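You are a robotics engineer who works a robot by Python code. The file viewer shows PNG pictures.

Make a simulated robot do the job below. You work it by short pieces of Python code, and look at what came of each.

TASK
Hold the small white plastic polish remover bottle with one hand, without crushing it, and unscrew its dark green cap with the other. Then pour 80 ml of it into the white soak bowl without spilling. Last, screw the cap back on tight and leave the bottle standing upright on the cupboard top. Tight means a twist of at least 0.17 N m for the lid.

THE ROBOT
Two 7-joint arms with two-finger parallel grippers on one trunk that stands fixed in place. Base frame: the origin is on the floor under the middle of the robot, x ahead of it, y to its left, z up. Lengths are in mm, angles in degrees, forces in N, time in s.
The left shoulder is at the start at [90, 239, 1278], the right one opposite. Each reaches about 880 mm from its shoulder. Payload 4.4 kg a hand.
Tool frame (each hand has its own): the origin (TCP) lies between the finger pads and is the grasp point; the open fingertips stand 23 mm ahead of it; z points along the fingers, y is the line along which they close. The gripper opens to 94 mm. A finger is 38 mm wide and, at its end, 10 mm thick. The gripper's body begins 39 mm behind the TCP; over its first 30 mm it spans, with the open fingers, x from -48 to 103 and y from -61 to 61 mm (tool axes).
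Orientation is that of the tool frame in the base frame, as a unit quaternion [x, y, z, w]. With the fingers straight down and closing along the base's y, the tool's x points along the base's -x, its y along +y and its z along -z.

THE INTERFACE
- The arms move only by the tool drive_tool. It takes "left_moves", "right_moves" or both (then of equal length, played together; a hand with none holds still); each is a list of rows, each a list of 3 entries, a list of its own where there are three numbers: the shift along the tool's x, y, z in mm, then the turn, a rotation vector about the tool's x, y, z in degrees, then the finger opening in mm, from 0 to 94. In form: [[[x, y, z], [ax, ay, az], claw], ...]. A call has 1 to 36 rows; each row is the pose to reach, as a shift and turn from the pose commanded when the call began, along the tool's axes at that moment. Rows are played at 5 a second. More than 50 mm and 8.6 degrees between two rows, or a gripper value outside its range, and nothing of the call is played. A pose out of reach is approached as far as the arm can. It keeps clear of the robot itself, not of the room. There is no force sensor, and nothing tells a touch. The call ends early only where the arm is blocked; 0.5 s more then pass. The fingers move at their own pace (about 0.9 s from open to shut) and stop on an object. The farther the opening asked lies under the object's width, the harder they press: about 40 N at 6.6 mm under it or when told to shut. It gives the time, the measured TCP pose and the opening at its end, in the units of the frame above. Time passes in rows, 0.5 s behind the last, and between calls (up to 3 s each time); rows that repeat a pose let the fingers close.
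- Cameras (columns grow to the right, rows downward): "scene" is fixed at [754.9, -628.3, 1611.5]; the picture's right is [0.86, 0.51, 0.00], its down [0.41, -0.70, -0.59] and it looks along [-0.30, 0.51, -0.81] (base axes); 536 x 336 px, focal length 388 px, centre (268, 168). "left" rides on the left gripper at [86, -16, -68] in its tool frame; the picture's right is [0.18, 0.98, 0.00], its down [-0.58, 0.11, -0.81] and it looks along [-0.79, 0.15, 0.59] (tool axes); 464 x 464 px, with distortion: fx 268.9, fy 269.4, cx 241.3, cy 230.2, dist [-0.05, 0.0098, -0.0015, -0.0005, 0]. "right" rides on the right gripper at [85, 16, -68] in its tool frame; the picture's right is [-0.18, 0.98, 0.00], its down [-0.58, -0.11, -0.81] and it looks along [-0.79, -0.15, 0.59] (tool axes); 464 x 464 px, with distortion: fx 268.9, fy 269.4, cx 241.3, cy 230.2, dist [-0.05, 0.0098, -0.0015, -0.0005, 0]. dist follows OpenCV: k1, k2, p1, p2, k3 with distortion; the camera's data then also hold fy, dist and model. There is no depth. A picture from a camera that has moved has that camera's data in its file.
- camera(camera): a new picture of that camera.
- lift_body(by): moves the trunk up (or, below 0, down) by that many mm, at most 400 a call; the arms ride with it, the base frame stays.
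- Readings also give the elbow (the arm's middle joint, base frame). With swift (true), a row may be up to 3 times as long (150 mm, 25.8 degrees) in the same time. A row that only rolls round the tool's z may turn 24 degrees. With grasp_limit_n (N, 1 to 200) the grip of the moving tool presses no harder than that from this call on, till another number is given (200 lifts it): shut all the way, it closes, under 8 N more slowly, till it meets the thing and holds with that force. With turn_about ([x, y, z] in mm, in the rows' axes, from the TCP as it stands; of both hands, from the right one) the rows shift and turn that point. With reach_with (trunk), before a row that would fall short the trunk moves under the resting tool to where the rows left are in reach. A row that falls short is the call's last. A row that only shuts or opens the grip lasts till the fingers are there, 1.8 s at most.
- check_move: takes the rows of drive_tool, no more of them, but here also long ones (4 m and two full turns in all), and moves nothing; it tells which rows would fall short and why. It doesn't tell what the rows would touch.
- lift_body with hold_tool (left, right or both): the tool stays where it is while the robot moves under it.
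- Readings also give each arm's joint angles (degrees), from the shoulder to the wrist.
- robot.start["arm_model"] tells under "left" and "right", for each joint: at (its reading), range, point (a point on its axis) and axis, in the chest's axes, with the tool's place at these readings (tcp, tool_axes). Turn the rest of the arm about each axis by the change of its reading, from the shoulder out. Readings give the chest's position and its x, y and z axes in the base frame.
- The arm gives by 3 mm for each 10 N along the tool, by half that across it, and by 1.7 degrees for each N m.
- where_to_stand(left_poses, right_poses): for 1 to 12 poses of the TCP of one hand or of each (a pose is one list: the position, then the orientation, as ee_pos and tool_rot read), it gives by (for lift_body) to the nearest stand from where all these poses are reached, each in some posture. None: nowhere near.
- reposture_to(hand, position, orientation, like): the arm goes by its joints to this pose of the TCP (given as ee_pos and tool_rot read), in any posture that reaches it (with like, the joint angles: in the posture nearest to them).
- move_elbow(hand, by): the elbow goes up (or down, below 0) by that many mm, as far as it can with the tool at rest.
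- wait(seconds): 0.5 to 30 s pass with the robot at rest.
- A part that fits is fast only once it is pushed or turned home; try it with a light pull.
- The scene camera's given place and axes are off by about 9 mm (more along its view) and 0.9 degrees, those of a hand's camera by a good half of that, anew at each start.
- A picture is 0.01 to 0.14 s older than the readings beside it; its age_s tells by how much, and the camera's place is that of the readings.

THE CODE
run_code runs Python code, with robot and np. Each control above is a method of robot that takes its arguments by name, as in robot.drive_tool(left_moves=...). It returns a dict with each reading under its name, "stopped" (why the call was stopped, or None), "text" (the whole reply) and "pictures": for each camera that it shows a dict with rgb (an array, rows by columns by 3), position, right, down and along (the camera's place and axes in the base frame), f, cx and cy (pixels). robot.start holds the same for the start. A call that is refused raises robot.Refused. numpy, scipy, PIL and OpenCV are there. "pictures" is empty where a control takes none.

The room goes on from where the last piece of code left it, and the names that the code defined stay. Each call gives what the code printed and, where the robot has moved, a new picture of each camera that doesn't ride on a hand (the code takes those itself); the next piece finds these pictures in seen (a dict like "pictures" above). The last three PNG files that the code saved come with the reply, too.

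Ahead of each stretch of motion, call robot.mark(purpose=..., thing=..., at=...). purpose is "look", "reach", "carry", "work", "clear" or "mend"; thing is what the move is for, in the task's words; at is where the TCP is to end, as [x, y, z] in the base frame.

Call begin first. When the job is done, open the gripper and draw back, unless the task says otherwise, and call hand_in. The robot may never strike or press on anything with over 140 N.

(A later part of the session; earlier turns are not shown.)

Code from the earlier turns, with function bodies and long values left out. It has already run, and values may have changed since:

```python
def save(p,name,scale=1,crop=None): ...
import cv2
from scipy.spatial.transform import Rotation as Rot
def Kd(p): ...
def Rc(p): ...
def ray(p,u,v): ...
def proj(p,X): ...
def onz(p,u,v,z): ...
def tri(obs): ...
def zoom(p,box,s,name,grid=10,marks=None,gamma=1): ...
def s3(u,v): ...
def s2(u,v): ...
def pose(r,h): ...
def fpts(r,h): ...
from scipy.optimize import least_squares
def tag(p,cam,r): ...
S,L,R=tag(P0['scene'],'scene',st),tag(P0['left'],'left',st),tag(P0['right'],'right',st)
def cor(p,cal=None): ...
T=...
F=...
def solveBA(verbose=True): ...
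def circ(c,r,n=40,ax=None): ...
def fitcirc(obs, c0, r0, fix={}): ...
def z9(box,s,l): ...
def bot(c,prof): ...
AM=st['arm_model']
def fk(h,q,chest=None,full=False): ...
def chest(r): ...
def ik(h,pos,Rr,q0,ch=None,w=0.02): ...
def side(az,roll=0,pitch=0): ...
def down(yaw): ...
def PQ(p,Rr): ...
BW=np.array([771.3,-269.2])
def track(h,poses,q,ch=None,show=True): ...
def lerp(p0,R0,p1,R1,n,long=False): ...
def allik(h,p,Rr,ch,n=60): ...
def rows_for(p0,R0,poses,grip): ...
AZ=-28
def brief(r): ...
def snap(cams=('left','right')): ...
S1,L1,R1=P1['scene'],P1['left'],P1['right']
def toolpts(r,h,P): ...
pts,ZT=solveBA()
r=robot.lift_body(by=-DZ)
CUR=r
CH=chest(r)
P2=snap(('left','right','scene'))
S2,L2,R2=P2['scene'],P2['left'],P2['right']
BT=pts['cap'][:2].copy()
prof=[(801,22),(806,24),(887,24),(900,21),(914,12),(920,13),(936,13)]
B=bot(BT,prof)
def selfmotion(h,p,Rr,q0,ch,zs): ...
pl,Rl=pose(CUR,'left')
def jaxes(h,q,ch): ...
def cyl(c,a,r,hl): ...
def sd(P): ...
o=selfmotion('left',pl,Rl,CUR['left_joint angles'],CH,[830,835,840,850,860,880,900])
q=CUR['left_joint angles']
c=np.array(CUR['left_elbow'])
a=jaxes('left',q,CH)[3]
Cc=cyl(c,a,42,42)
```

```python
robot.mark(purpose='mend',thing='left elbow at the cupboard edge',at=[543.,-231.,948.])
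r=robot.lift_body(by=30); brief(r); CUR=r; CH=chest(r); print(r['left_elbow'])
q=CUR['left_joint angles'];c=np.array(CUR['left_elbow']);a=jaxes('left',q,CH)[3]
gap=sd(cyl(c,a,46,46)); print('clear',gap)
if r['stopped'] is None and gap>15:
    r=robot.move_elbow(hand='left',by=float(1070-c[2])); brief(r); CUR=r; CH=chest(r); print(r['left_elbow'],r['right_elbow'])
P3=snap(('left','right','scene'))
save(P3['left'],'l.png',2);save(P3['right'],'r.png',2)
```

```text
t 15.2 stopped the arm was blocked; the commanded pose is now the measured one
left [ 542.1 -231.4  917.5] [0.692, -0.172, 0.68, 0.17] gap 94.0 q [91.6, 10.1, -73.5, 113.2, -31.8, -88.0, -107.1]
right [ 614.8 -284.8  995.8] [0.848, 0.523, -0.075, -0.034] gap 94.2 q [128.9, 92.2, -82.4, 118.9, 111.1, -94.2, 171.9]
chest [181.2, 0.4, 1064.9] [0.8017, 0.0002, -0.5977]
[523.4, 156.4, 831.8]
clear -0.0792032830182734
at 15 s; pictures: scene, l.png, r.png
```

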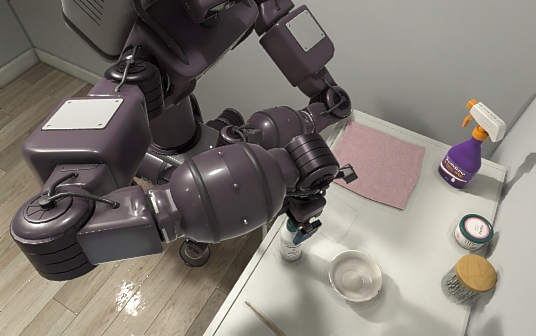

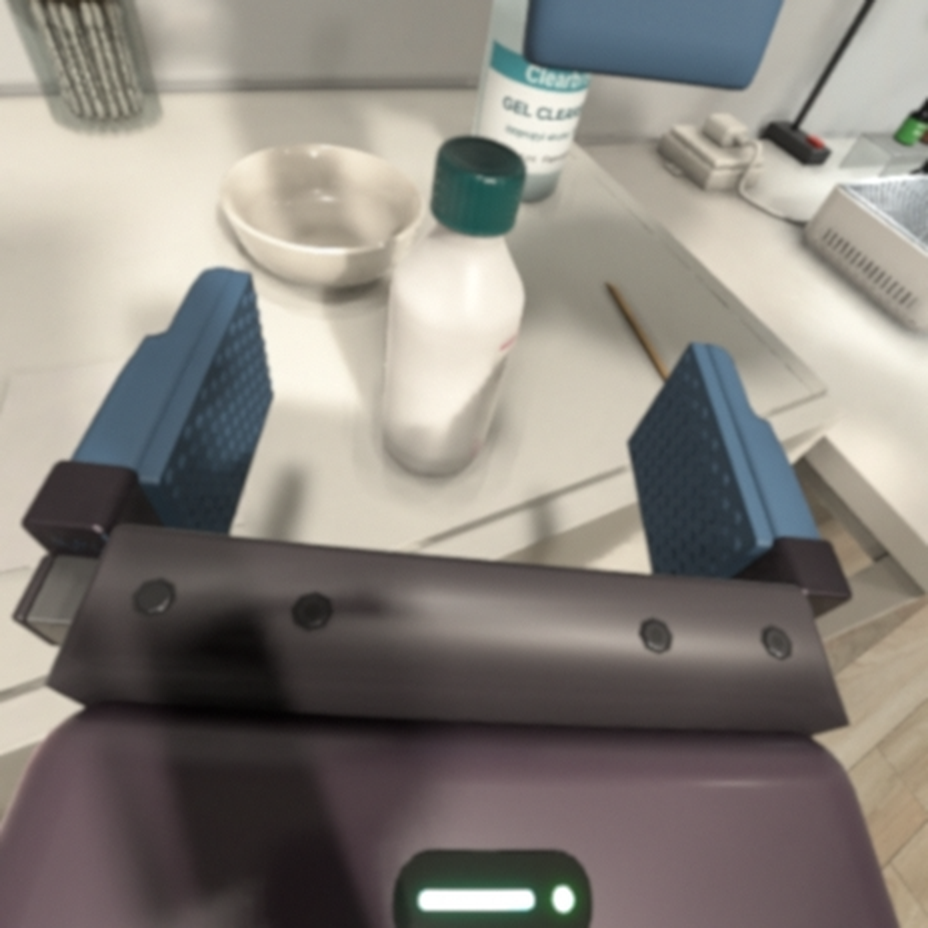

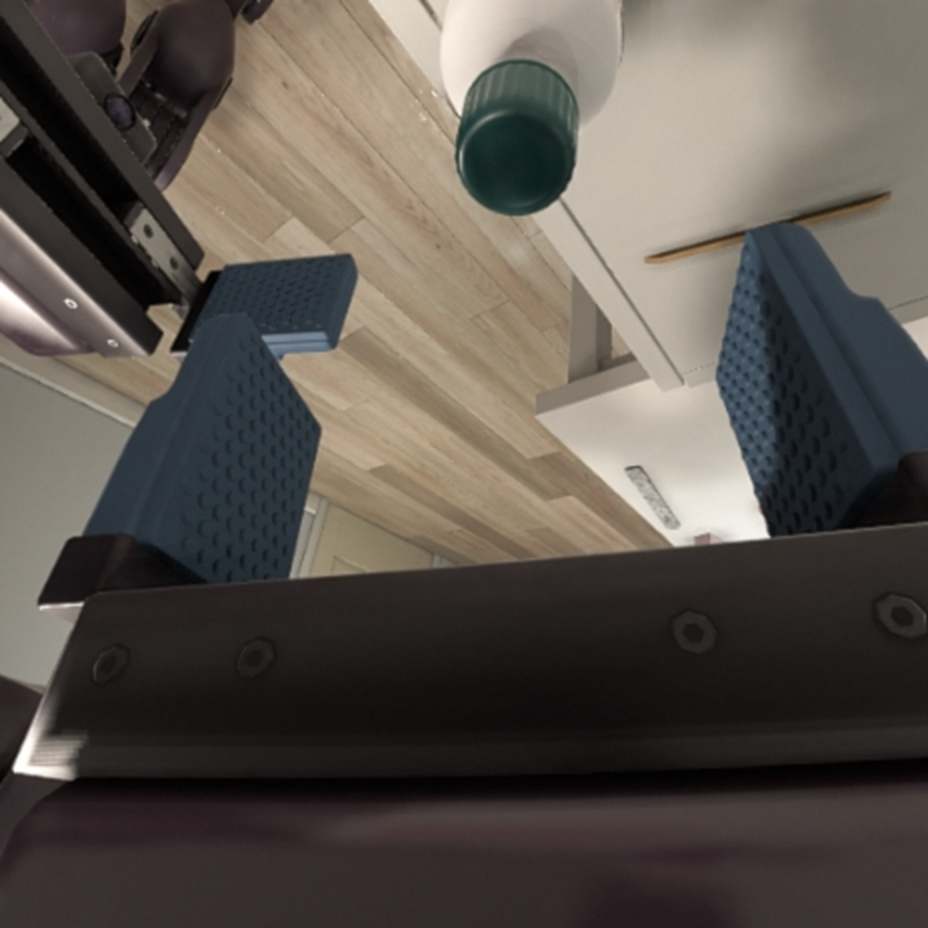

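```python
print(r['text'])
print('wall',onz(cor(S),262,164,0),onz(cor(S),298,179,0))
q0=np.array(CUR['left_joint angles'])
def clear(q):
    P=fk('left',q,CH,True)[2];a=jaxes('left',q,CH)[3]; c=P[3]+(np.array(CUR['left_elbow'])-fk('left',q0,CH,True)[2][3])
    return sd(cyl(c,a,46,46)),c
print(clear(q0))
for j in range(4):
    for s in(-3,3):
        q=q0.copy();q[j]+=s; print(j+1,s,clear(q))
zoom(P3['scene'],(290,60,380,150),10,'s.png',gamma=.6)
```

```text
t: 15.2
left_ee_pos: [542.1, -231.4, 917.5]
left_tool_rot: [0.692, -0.172, 0.68, 0.17]
left_finger_gap: 94.0
left_joint angles: [91.6, 10.1, -73.5, 113.2, -31.8, -88.0, -107.1]
left_elbow: [523.4, 156.4, 831.8]
right_ee_pos: [614.8, -284.8, 995.8]
right_tool_rot: [0.848, 0.523, -0.075, -0.034]
right_finger_gap: 94.2
right_joint angles: [128.9, 92.2, -82.4, 118.9, 111.1, -94.2, 171.9]
right_elbow: [423.7, -546.6, 1158.9]
trunk travel left (down, up): [-73.0, 315.0]
chest position: [181.2, 0.4, 1064.9]
chest axes: [[0.8017, 0.0002, -0.5977], [0.0, 1.0, 0.0003], [0.5977, -0.0002, 0.8017]]
stopped: the arm was blocked; the commanded pose is now the measured one
wall [128.83 428.6   -0.  ] [335.27 437.39   0.  ]
(np.float64(-0.0792032830182734), array([523.4, 156.4, 831.8]))
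1 -3 (np.float64(0.17897954049885811), array([512.16, 162.43, 815.88]))
1 3 (np.float64(1.6819619982153426), array([533.76, 150.38, 848.32]))
2 -3 (np.float64(4.245850028906159), array([516.34, 138.15, 829.85]))
2 3 (np.float64(-2.4598840298509685), array([529.67, 174.86, 834.38]))
3 -3 (np.float64(0.6909531168230387), array([522.4 , 156.47, 830.48]))
3 3 (np.float64(0.8714660002239043), array([524.41, 156.42, 833.12]))
4 -3 (np.float64(-0.0792032830182734), array([523.4, 156.4, 831.8]))
4 3 (np.float64(-0.0792032830182734), array([523.4, 156.4, 831.8]))
at 15 s; pictures: s.png
```

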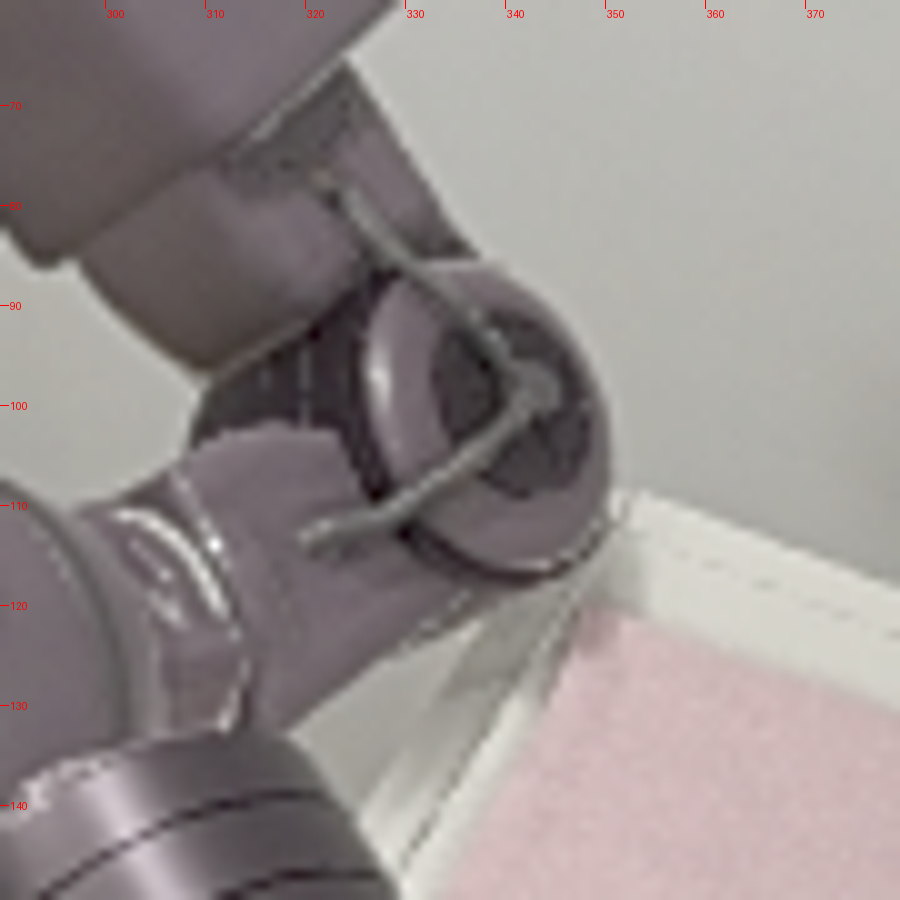

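```python
pl,Rl=pose(CUR,'left'); pf,Af=fk('left',q0,CH); Rf=Rot.from_matrix(Af)
for sh in([0,-40,0],[-20,-30,0],[-30,0,0],[-15,-30,15],[0,0,30],[-20,-20,20]):
    q=q0.copy(); out=[]
    for s in(.1,.25,.5,1):
        q,e=ik('left',pf+np.array(sh)*s,Rf,q,CH); out.append(round(clear(q)[0],1))
    print(sh,out,np.round(q),np.round(clear(q)[1]))
    print(robot.check_move(left_moves=rows_for(pl,Rl,lerp(pl,Rl,pl+sh,Rl,3),94))['text'])
```

```text
[0, -40, 0] [np.float64(0.6), np.float64(1.8), np.float64(4.1), np.float64(9.3)] [  93.    5.  -73.  106.  -32.  -87. -106.] [516. 121. 838.]
every row is in reach
[-20, -30, 0] [np.float64(0.9), np.float64(2.5), np.float64(4.8), np.float64(8.7)] [  92.    5.  -75.  109.  -33.  -90. -107.] [512. 123. 832.]
every row is in reach
[-30, 0, 0] [np.float64(0.8), np.float64(2.2), np.float64(1.2), np.float64(2.8)] [  91.    8.  -75.  115.  -34.  -92. -108.] [515. 145. 825.]
every row is in reach
[-15, -30, 15] [np.float64(0.6), np.float64(1.9), np.float64(4.2), np.float64(9.5)] [  94.    5.  -73.  110.  -31.  -90. -108.] [517. 121. 839.]
every row is in reach
[0, 0, 30] [np.float64(1.0), np.float64(1.9), np.float64(1.0), np.float64(2.3)] [  94.    9.  -71.  115.  -29.  -90. -110.] [530. 148. 844.]
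every row is in reach
[-20, -20, 20] [np.float64(0.5), np.float64(1.6), np.float64(3.5), np.float64(8.0)] [  93.    6.  -73.  112.  -31.  -91. -109.] [519. 126. 839.]
every row is in reach
at 15 s; pictures: scene
```

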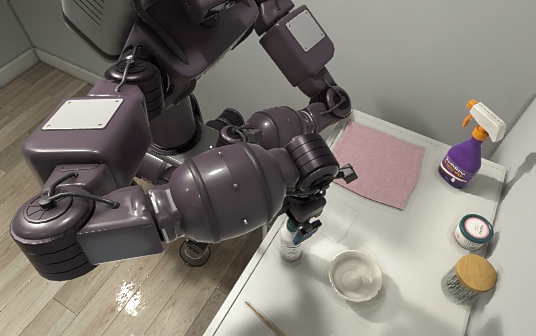

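```python
tgt=pl+[-15,-35,5]
robot.mark(purpose='mend',thing='left elbow at the cupboard edge',at=[float(v) for v in tgt])
r=robot.drive_tool(left_moves=rows_for(pl,Rl,lerp(pl,Rl,tgt,side(AZ),4),94)); brief(r); CUR=r; CH=chest(r); print(r['left_elbow'])
q=CUR['left_joint angles'];c=np.array(CUR['left_elbow']);a=jaxes('left',q,CH)[3]
gap=sd(cyl(c,a,46,46)); print('clear',gap)
if r['stopped'] is None and gap>5:
    r=robot.move_elbow(hand='left',by=float(1070-c[2])); brief(r); CUR=r; CH=chest(r); print(r['left_elbow'],r['right_elbow'])
P3=snap(('left','right','scene'))
save(P3['left'],'l.png',2);save(P3['right'],'r.png',2)
```

```text
t 16.6 stopped stopped in row 2 (left hand): the arm was blocked; the commanded pose is now the measured one
left [ 543.7 -232.4  915. ] [0.694, -0.17, 0.68, 0.166] gap 94.0 q [91.6, 9.8, -73.4, 112.6, -31.7, -88.0, -107.3]
right [ 614.8 -284.3  995.4] [0.848, 0.523, -0.075, -0.033] gap 94.2 q [128.9, 92.3, -82.4, 119.0, 111.0, -94.1, 171.9]
chest [180.5, 0.7, 1065.9] [0.8013, -0.0002, -0.5983]
[521.8, 158.4, 830.4]
clear 1.6010439390886404
at 17 s; pictures: scene, l.png, r.png
```

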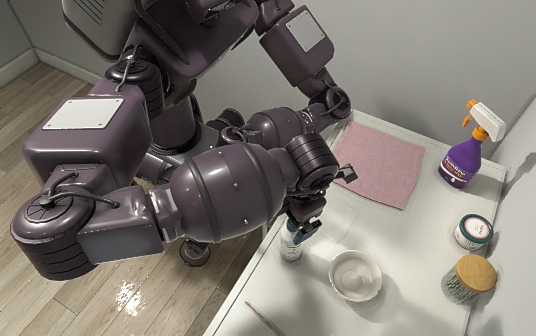

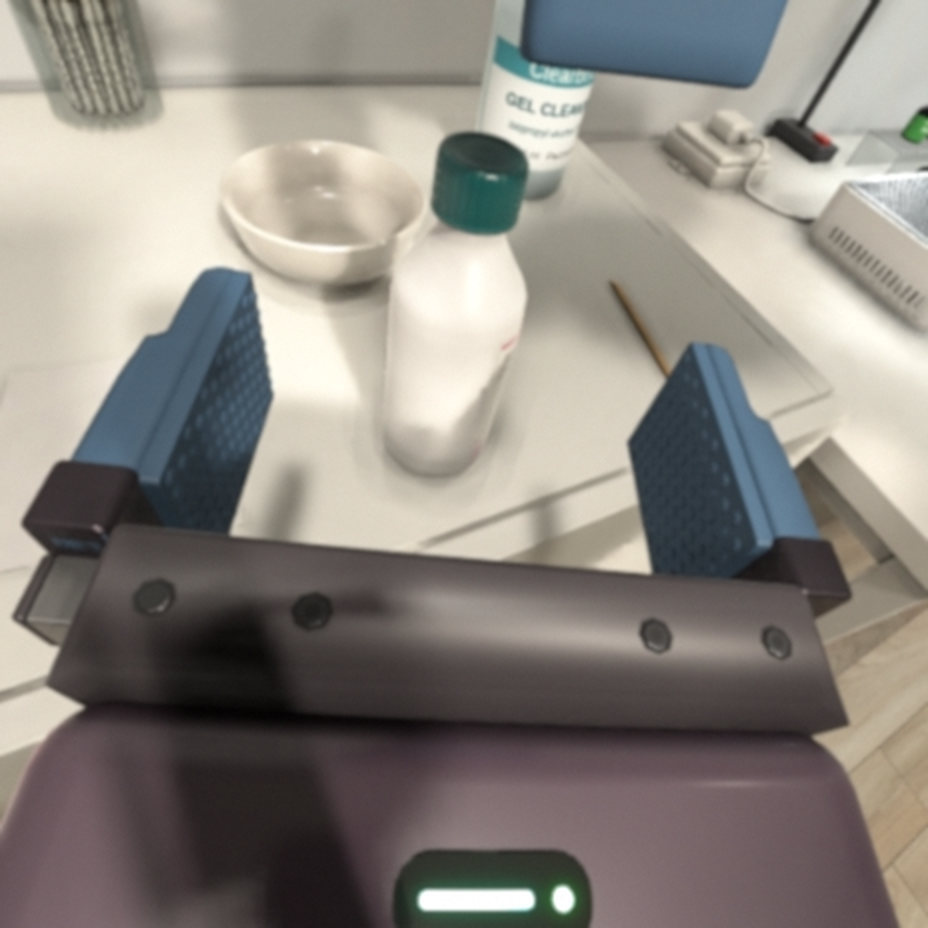

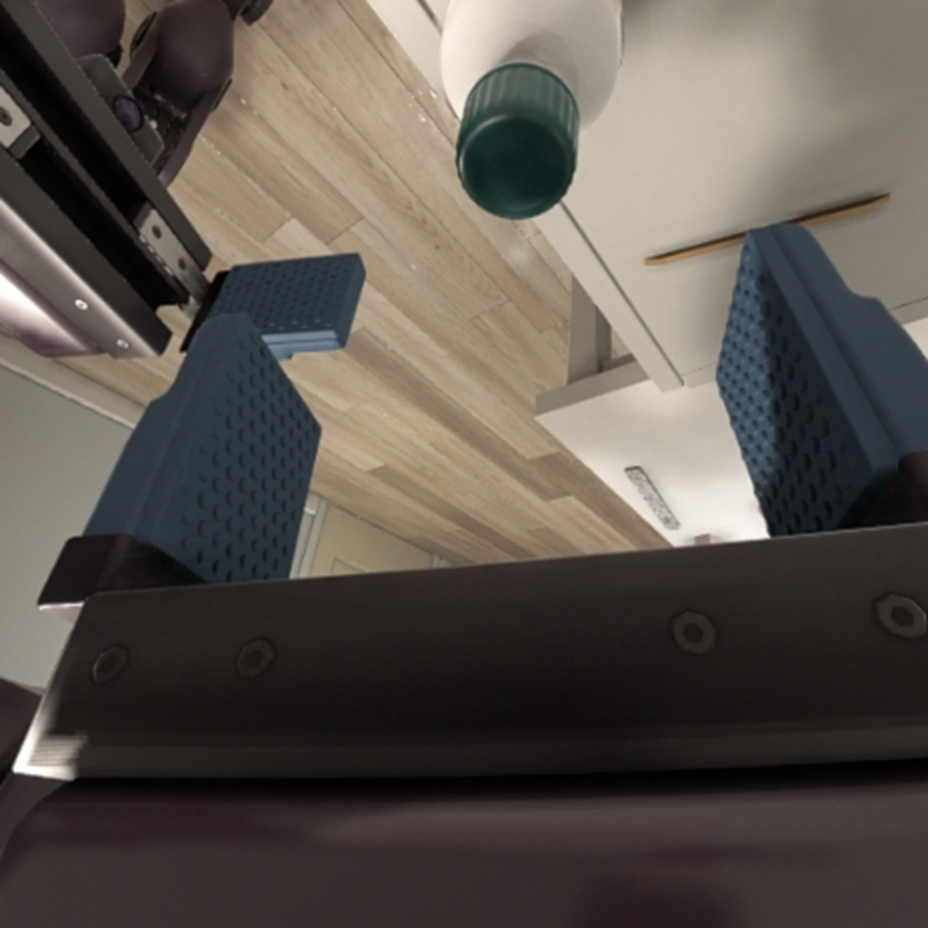

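```python
robot.mark(purpose='mend',thing='left elbow at the cupboard edge',at=[float(v) for v in CUR['left_ee_pos']])
r=robot.lift_body(by=15,hold_tool='left'); CUR=r; CH=chest(r); print(r['text'])
q=CUR['left_joint angles'];c=np.array(CUR['left_elbow']);a=jaxes('left',q,CH)[3]
gap=sd(cyl(c,a,46,46)); print('clear',gap)
```

```text
t: 17.7
left_ee_pos: [550.3, -232.4, 914.1]
left_tool_rot: [0.696, -0.17, 0.678, 0.167]
left_finger_gap: 94.0
left_joint angles: [89.4, 10.1, -74.5, 110.9, -31.8, -86.4, -104.9]
left_elbow: [516.2, 165.5, 846.8]
right_ee_pos: [620.4, -285.3, 1006.3]
right_tool_rot: [0.847, 0.524, -0.078, -0.035]
right_finger_gap: 94.2
right_joint angles: [114.0, 89.5, -67.3, 116.9, 109.5, -98.5, 172.5]
right_elbow: [423.0, -546.8, 1149.0]
trunk travel left (down, up): [-88.0, 300.0]
chest position: [177.9, 0.3, 1077.6]
chest axes: [[0.8248, 0.0, -0.5654], [0.0, 1.0, 0.0], [0.5654, 0.0, 0.8248]]
clear 14.576490740637846
at 18 s; pictures: scene
```

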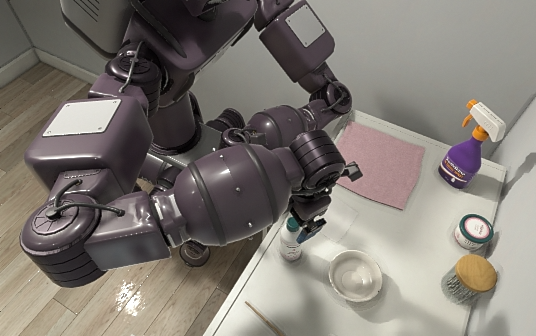

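```python
pl,Rl=pose(CUR,'left'); q0=np.array(CUR['left_joint angles']); pf,Af=fk('left',q0,CH)
o=selfmotion('left',pf,Rot.from_matrix(Af),q0,CH,[850,860,870,880,900,950,1000,1070])
gaps=[round(clear(q)[0],1) for q in o.values()]; print(gaps)
if min(gaps)>8:
    r=robot.move_elbow(hand='left',by=float(1070-CUR['left_elbow'][2])); brief(r); CUR=r; CH=chest(r); print(r['left_elbow'],r['right_elbow'])
P3=snap(('left','right','scene'))
save(P3['left'],'l.png',2);save(P3['right'],'r.png',2)
```

```text
[  90.   10.  -75.  111.  -32.  -87. -105.] err 0.0 elbow [519. 164. 850.] wrist [ 406. -157.  919.]
   [  92.   11.  -76.  111.  -30.  -88. -103.] err 0.0 elbow [526. 164. 860.] wrist [ 406. -157.  919.]
   [  93.   11.  -77.  111.  -29.  -89. -101.] err 0.0 elbow [532. 163. 870.] wrist [ 406. -157.  919.]
   [ 95.  12. -79. 111. -28. -90. -99.] err 0.0 elbow [539. 162. 880.] wrist [ 406. -157.  919.]
   [ 99.  12. -81. 111. -26. -92. -95.] err 0.0 elbow [549. 159. 900.] wrist [ 406. -157.  919.]
   [107.  13. -88. 111. -20. -95. -87.] err 0.0 elbow [569. 148. 950.] wrist [ 406. -157.  919.]
   [116.  13. -94. 111. -14. -98. -78.] err 0.0 elbow [ 580.  132. 1000.] wrist [ 406. -157.  919.]
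   [ 127.   11. -103.  111.   -4. -100.  -64.] err 0.0 elbow [ 579.  103. 1070.] wrist [ 406. -157.  919.]
[np.float64(14.6), np.float64(13.5), np.float64(12.1), np.float64(17.0), np.float64(37.8), np.float64(90.0), np.float64(140.6), np.float64(208.0)]
t 19.5 stopped None
left [ 548.1 -232.5  912.7] [0.697, -0.17, 0.677, 0.167] gap 94.0 q [122.0, 11.8, -99.7, 110.5, -7.9, -99.2, -69.0]
right [ 620.  -287.9 1005.4] [0.849, 0.522, -0.079, -0.037] gap 94.2 q [113.4, 89.1, -67.8, 116.5, 109.2, -98.1, 172.2]
chest [174.3, 0.8, 1079.0] [0.8296, 0.0, -0.5584]
[578.7, 116.5, 1041.5] [424.3, -551.2, 1148.3]
at 20 s; pictures: scene, l.png, r.png
```

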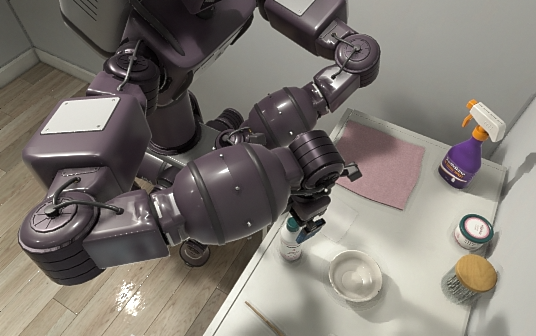

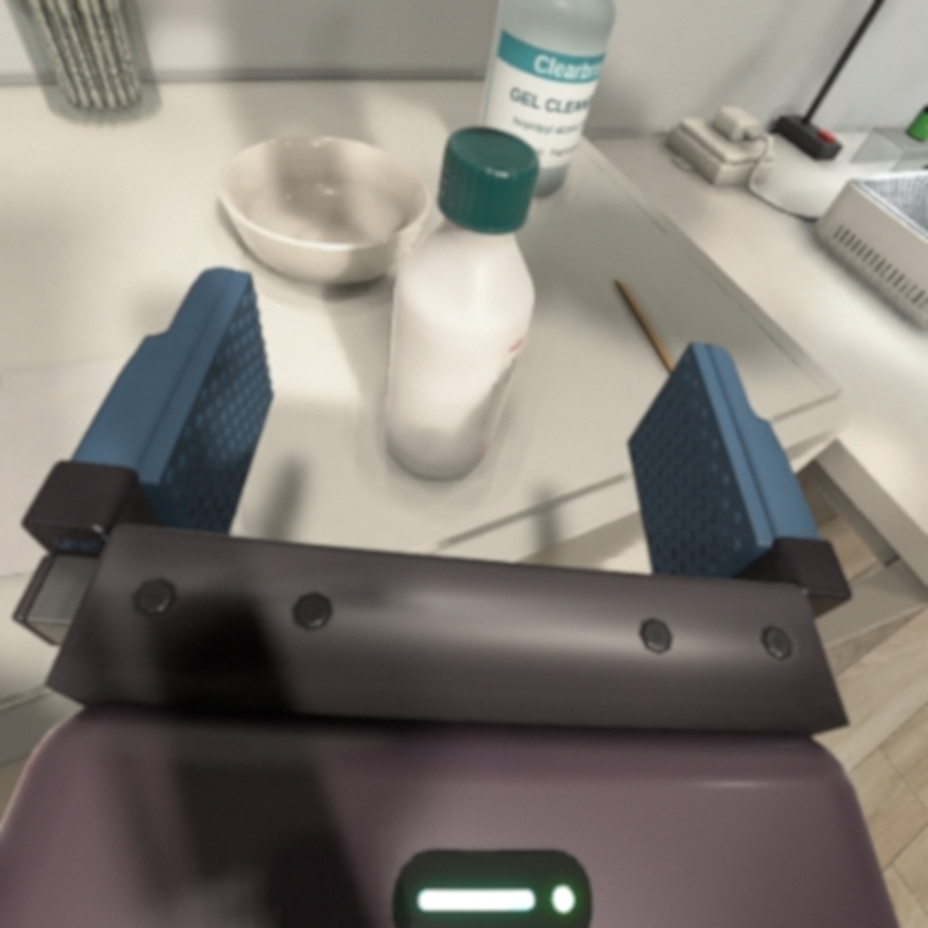

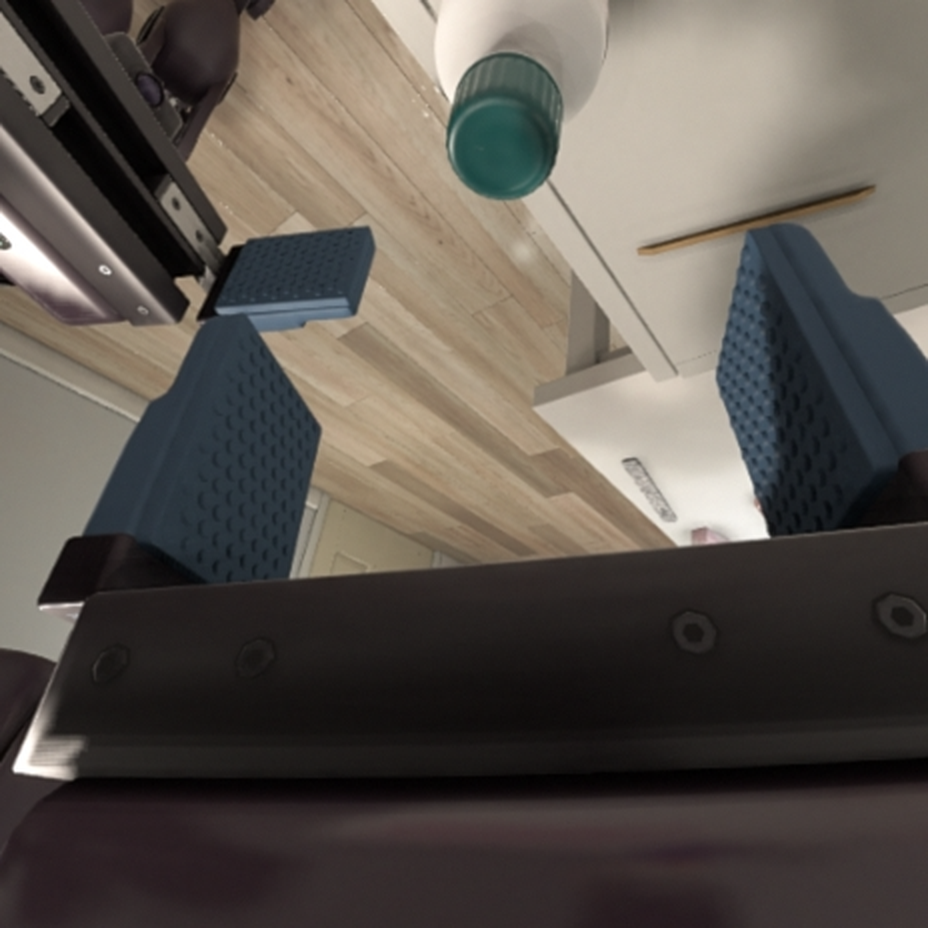

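```python
from scipy import ndimage as ndi
def green_edge(p,box,thr=None):
    a=p['rgb'][box[1]:box[3],box[0]:box[2]].astype(float)
    a=cv2.resize(a,None,fx=4,fy=4,interpolation=cv2.INTER_CUBIC)
    g=(a[...,1]-a[...,0])/(a[...,1]+a[...,0]+20)
    m=((g>0.035)&(a[...,0]<125))|(a[...,0]<60)
    m=ndi.binary_opening(m,iterations=3)
    lab,n=ndi.label(m); sc=[((lab==i)&(g>.1)).sum() for i in range(1,n+1)]; m=ndi.binary_fill_holes(lab==1+int(np.argmax(sc)))
    c=max(cv2.findContours(m.astype(np.uint8),cv2.RETR_EXTERNAL,cv2.CHAIN_APPROX_NONE)[0],key=len)[:,0,:]
    c=c[::8].astype(float); return (c+.5)/4-.5+box[:2]
def hull_dist(uv,E):
    H=cv2.convexHull(uv.astype(np.float32)*10)
    return np.array([cv2.pointPolygonTest(H,(float(u*10),float(v*10)),True) for u,v in E])/10
def capmodel(c,r,h,ax=None,n=72):
    out=[]
    for dz,dr in((0,-1.5),(-.45,-.45),(-1.5,0),(-h,0)):
        cc=np.array(c)+(ax.apply([0,0,dz]) if ax is not None else [0,0,dz]); out.append(circ(cc,r+dr,n,ax))
    return np.vstack(out)
L3,R3=P3['left'],P3['right']
obs=[(L2,green_edge(L2,(210,60,270,125))),(R2,green_edge(R2,(215,20,295,115))),(L3,green_edge(L3,(210,57,275,125))),(R3,green_edge(R3,(215,20,295,115))),(L1,green_edge(L1,(192,245,226,277))),(L,green_edge(L,(0,125,42,165))),(R,green_edge(R,(325,222,357,252))),(S,green_edge(S,(283,213,302,234)))]
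def fitcap(obs,x0,fix=None):
    def res(x):
        y=x if fix is None else np.r_[x,fix]
        return np.concatenate([hull_dist(proj(cor(p),capmodel(y[:3],y[3],y[4])),E) for p,E in obs])
    s=least_squares(res,x0,loss='soft_l1',f_scale=.5,diff_step=None,jac=lambda x:np.stack([(res(x+.05*e)-res(x-.05*e))/.1 for e in np.eye(len(x))],1)); return s.x,np.median(np.abs(s.fun))
print(fitcap(obs[:2],[622,-270,936,13,16]),fitcap(obs[2:4],[622,-270,936,13,16]),fitcap(obs,[622,-270,936,13,16]))
x,_=fitcap(obs[2:4],[622,-270,936,13,16])
zoom(L3,(200,50,290,135),10,'l.png',marks=np.vstack([proj(cor(L3),capmodel(x[:3],x[3],x[4],n=24)),obs[2][1]]))
zoom(R3,(205,15,300,110),10,'r.png',marks=np.vstack([proj(cor(R3),capmodel(x[:3],x[3],x[4],n=24)),obs[3][1]]))
```

```text
(array([ 622.06, -270.34,  936.6 ,   12.9 ,   17.88]), np.float64(0.7407142587143764)) (array([ 623.55, -270.84,  936.67,   13.  ,   17.95]), np.float64(0.4186016841657675)) (array([ 623.  , -270.58,  936.68,   12.88,   17.97]), np.float64(0.9008842025443644))
at 20 s; pictures: l.png, r.png
```

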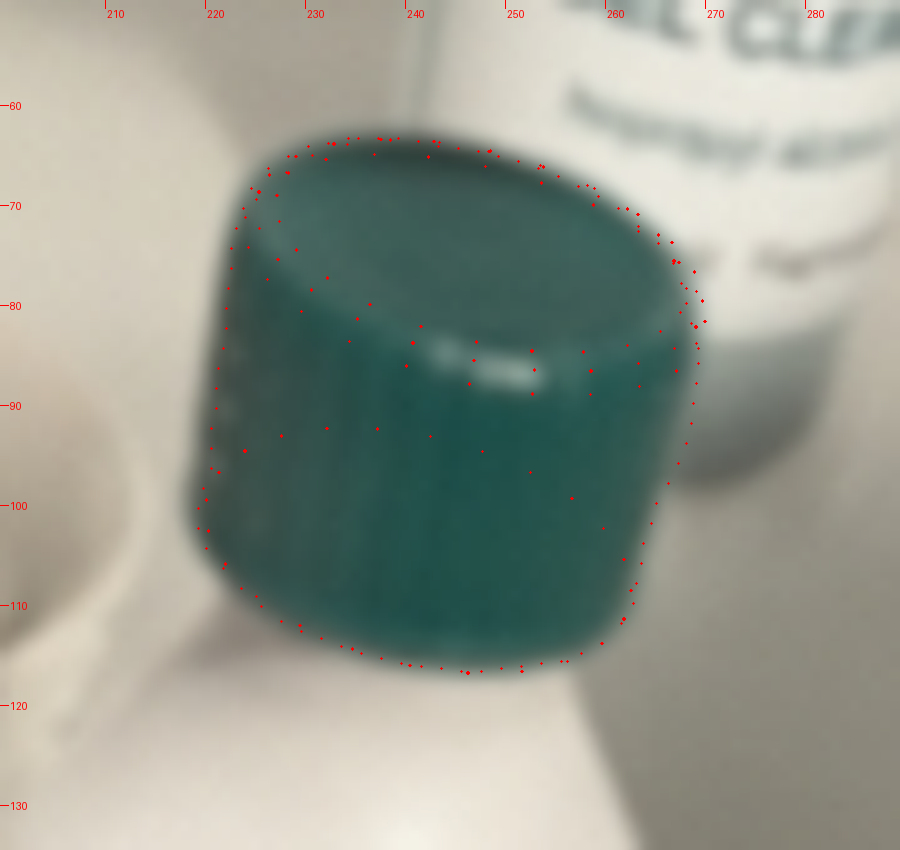

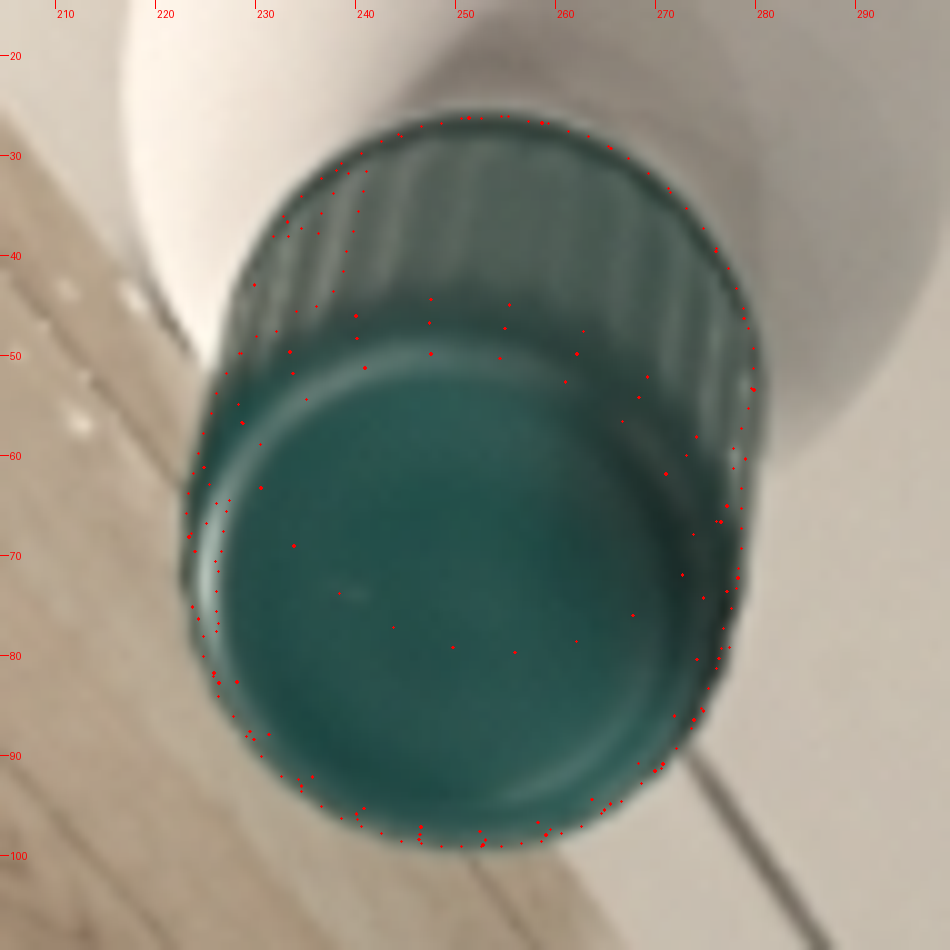

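```python
BT=np.array([622.8,-270.5]); ZG=859; YAW0=-100
CMD={h:pose(CUR,h) for h in('left','right')}
GR={'left':94,'right':94}
def smooth(p0,R0,p1,R1,n):
    rv=(R0.inv()*R1).as_rotvec(); t=np.linspace(0,1,n+1)[1:]; s=.5*t+.5*(3*t*t-2*t**3)
    return [(np.array(p0)+(np.array(p1)-p0)*k,R0*Rot.from_rotvec(rv*k)) for k in s]
def drive(left=None,right=None,gl=None,gr=None,check=False,quiet=False,**kw):
    global CUR,CH
    a={}
    if left is not None: a['left_moves']=rows_for(*CMD['left'],left,GR['left'] if gl is None else gl)
    if right is not None: a['right_moves']=rows_for(*CMD['right'],right,GR['right'] if gr is None else gr)
    if check: return robot.check_move(**a)['text']
    r=robot.drive_tool(**a,**kw); CUR=r; CH=chest(r)
    for h,ps in(('left',left),('right',right)):
        if ps is None: continue
        GR[h]=a[h+'_moves'][-1][2]
        CMD[h]=(np.array(ps[-1][0],float),ps[-1][1]) if r['stopped'] is None else pose(r,h)
    if not quiet: rep(r)
    return r
def rep(r):
    print('t',r['t'],'stopped',r['stopped'],[l for l in r['text'].split('\n') if 'short' in l or 'carried' in l])
    for h in('left','right'):
        p,Rr=pose(r,h); print(' ',h,p,'err',p-CMD[h][0],'rot err(base)',np.degrees((Rr*CMD[h][1].inv()).as_rotvec()),'gap',r[h+'_finger_gap'],'q',r[h+'_joint angles'],'elbow',r[h+'_elbow'])
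n=8
pL=smooth(*CMD['left'],np.r_[BT,ZG],side(AZ),n)
pR=smooth(*CMD['right'],np.r_[BT,978],down(YAW0),n-1); pR+=[pR[-1]]
gl=[94,94,94,90,82,74,66,62]; gr=[70,46]+[46]*6
print(drive(pL,pR,gl,gr,check=True))
robot.mark(purpose='reach',thing='polish remover bottle',at=[float(v) for v in np.r_[BT,ZG]])
r=drive(pL,pR,gl,gr,grasp_limit_n=25)
P4=snap(('left','right','scene'))
save(P4['left'],'l.png',2);save(P4['right'],'r.png',2)
```

```text
every row is in reach
t 22.1 stopped None []
  left [ 622.8 -270.5  859.9] err [0.  0.  0.9] rot err(base) [ 0.04 -0.18 -0.07] gap 62.2 q [116.2, 9.0, -101.0, 91.6, -14.6, -84.5, -66.7] elbow [568.0, 108.2, 1001.4]
  right [ 623.6 -267.8  976.8] err [ 0.8  2.7 -1.2] rot err(base) [-0.16  0.01  0.18] gap 46.1 q [109.6, 89.2, -66.8, 122.1, 99.6, -89.0, 159.4] elbow [419.7, -550.3, 1141.5]
at 22 s; pictures: scene, l.png, r.png
```

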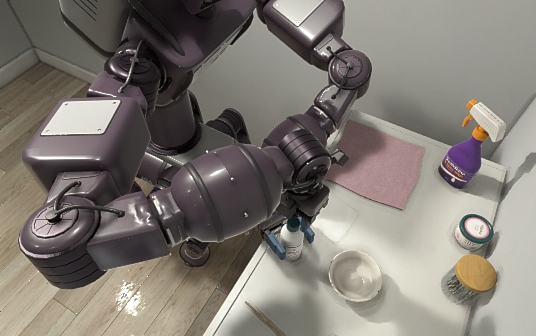

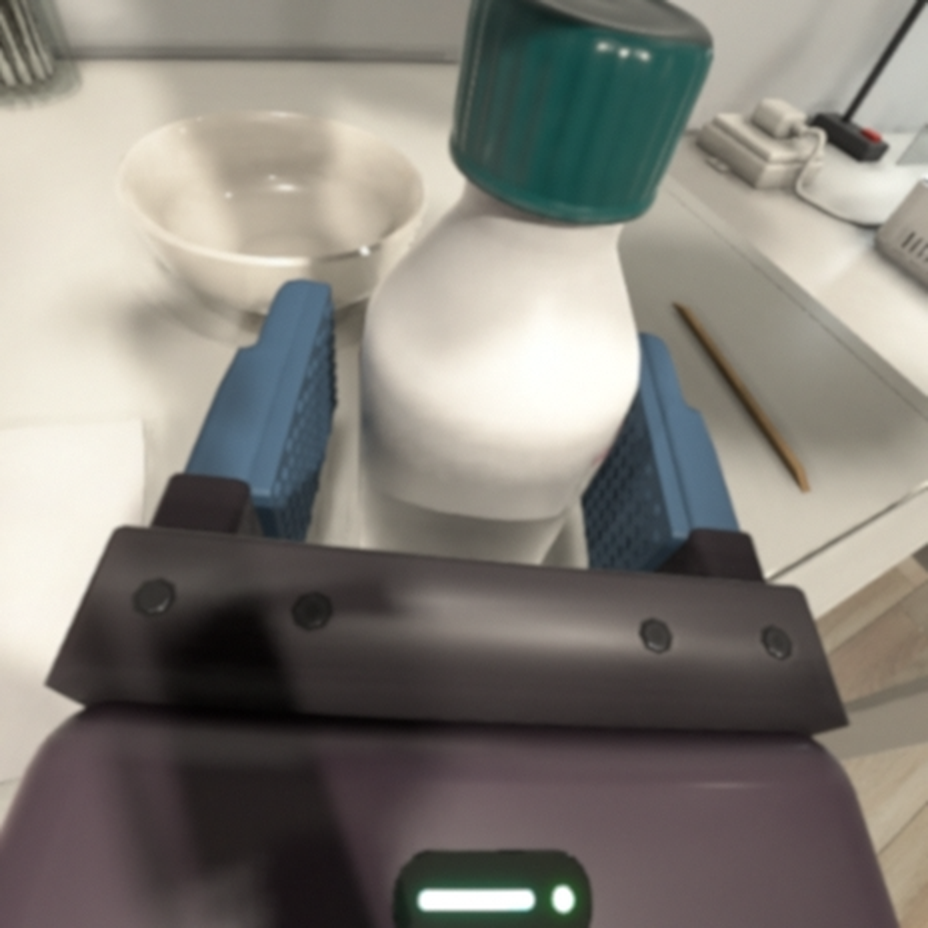

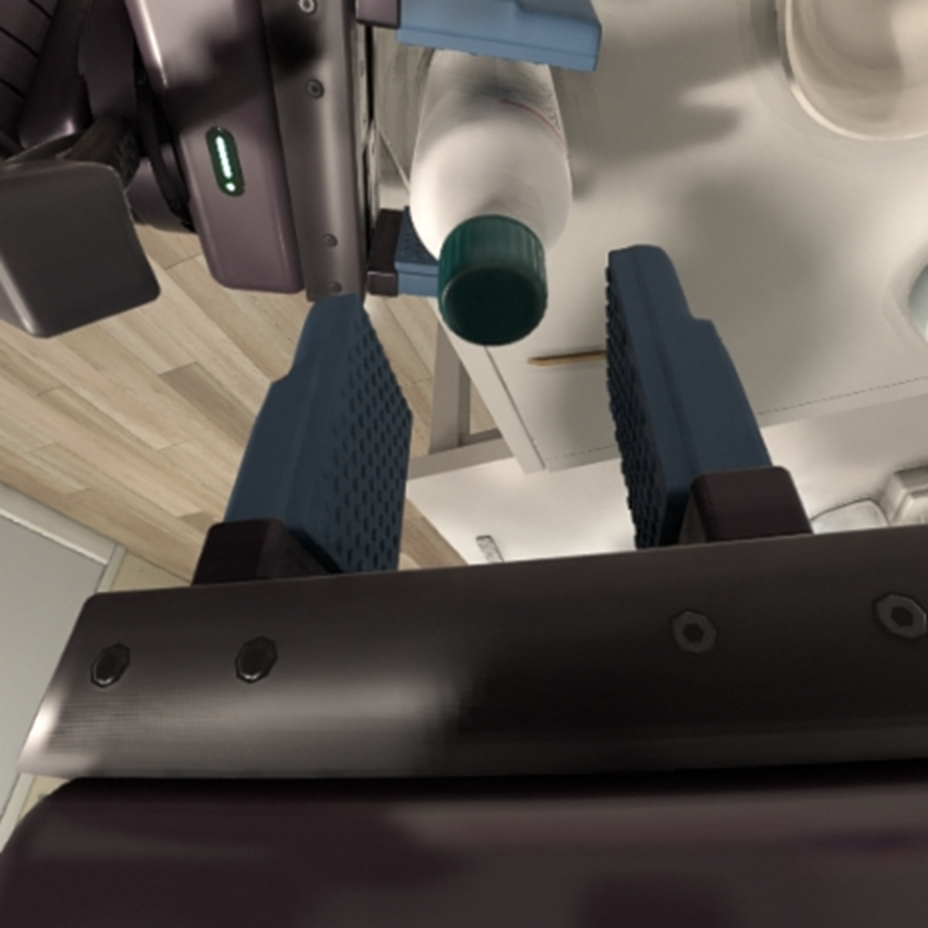

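```python
L4,R4=P4['left'],P4['right']
def intool(p,h,X):
    o,Rr=pose(p['r'],h); return Rr.inv().apply(np.array(X)-o)
def edgeL(p,box=(215,0,365,120)):
    E=green_edge(p,box); return E[E[:,1]>22]
EL=edgeL(L4); ER=green_edge(R4,(212,100,280,178))
ER=ER[~((ER[:,0]<224)&(ER[:,1]>125)&(ER[:,1]<150))]
for ob in([(L4,EL)],[(R4,ER)],[(L4,EL),(R4,ER)]):
    x,e=fitcap(ob,[622.8,-270.5,936.7],fix=[13.05,18]); print(x,e,intool(L4,'left',x),intool(R4,'right',x))
x,e=fitcap([(L4,EL),(R4,ER)],[622.8,-270.5,936.7,13,18]); print(x,e)
prof=[(801,22),(806,24),(887,24),(900,20),(914,12)]
zoom(L4,(160,0,370,290),4,'l.png',marks=np.vstack([proj(cor(L4),capmodel(x[:3],x[3],x[4],n=24)),EL,proj(cor(L4),bot(x[:2],prof))]))
zoom(R4,(190,10,300,185),7,'r.png',marks=np.vstack([proj(cor(R4),capmodel(x[:3],x[3],x[4],n=24)),ER,proj(cor(R4),bot(x[:2],prof))]))
```

```text
[ 621.6  -266.85  936.27] 0.3126620176157722 [76.37 -2.81 -2.59] [ 0.71 -2.14 40.53]
[ 623.29 -271.26  936.98] 0.12417252343506051 [77.08  0.28  0.97] [-3.35  0.27 39.83]
[ 623.13 -268.49  935.17] 1.2645755547526578 [75.27 -2.08 -0.48] [-0.65 -0.36 41.63]
[ 623.54 -268.52  939.36   13.46   22.16] 0.4824982379327871
at 22 s; pictures: l.png, r.png
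```

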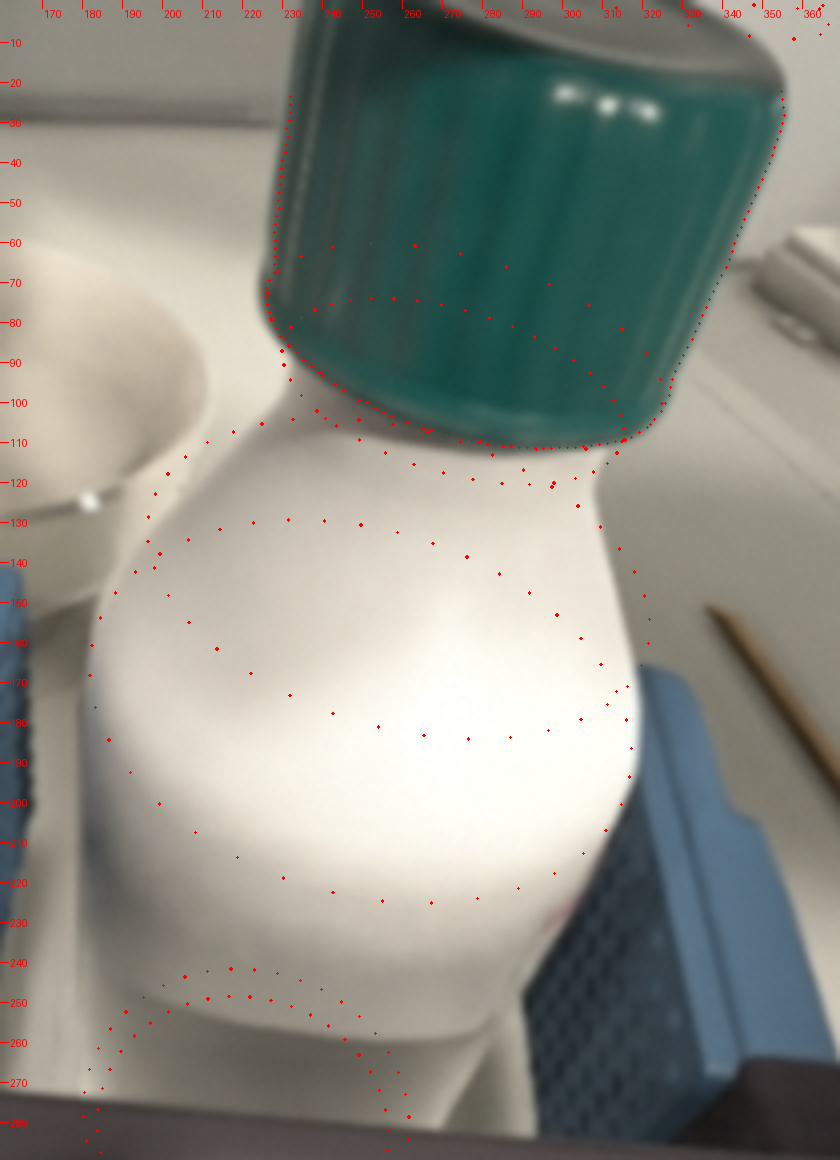

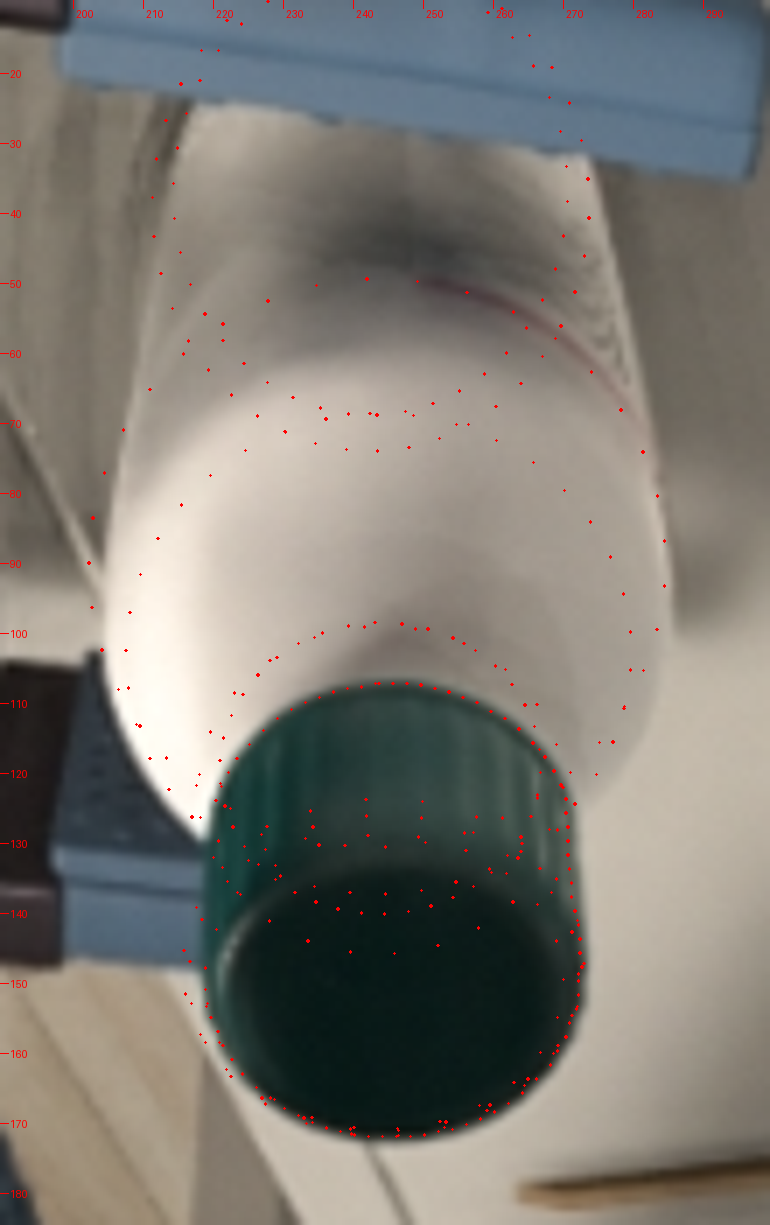

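```python
def marksfor(p):
    Pw=[pts[n] for n in('stick','stick2','k3','t1','t3')]
    for h in('left','right'):
        g=p['r'][h+'_finger_gap']/2
        for s in(-1,1):
            for n in T: Pw.append(toolpts(p['r'],h,pts[n]*[1,s,1]))
            for n in F: Pw.append(toolpts(p['r'],h,(pts[n]+[0,g,0])*[1,s,1]))
    Pw=np.array(Pw); q=cor(p); Y=(Pw-q['position'])@Rc(q); Pw=Pw[Y[:,2]>.55*np.linalg.norm(Y,axis=1)]
    return proj(q,Pw)
zoom(R4,(130,0,350,250),6,'r.png',marks=marksfor(R4),gamma=.6)
zoom(L4,(60,120,420,280),4,'l.png',marks=marksfor(L4),gamma=.8)
zoom(R3,(30,80,450,220),4,'s.png',marks=marksfor(R3),gamma=.8)
```

```text
at 22 s; pictures: r.png, l.png, s.png
```

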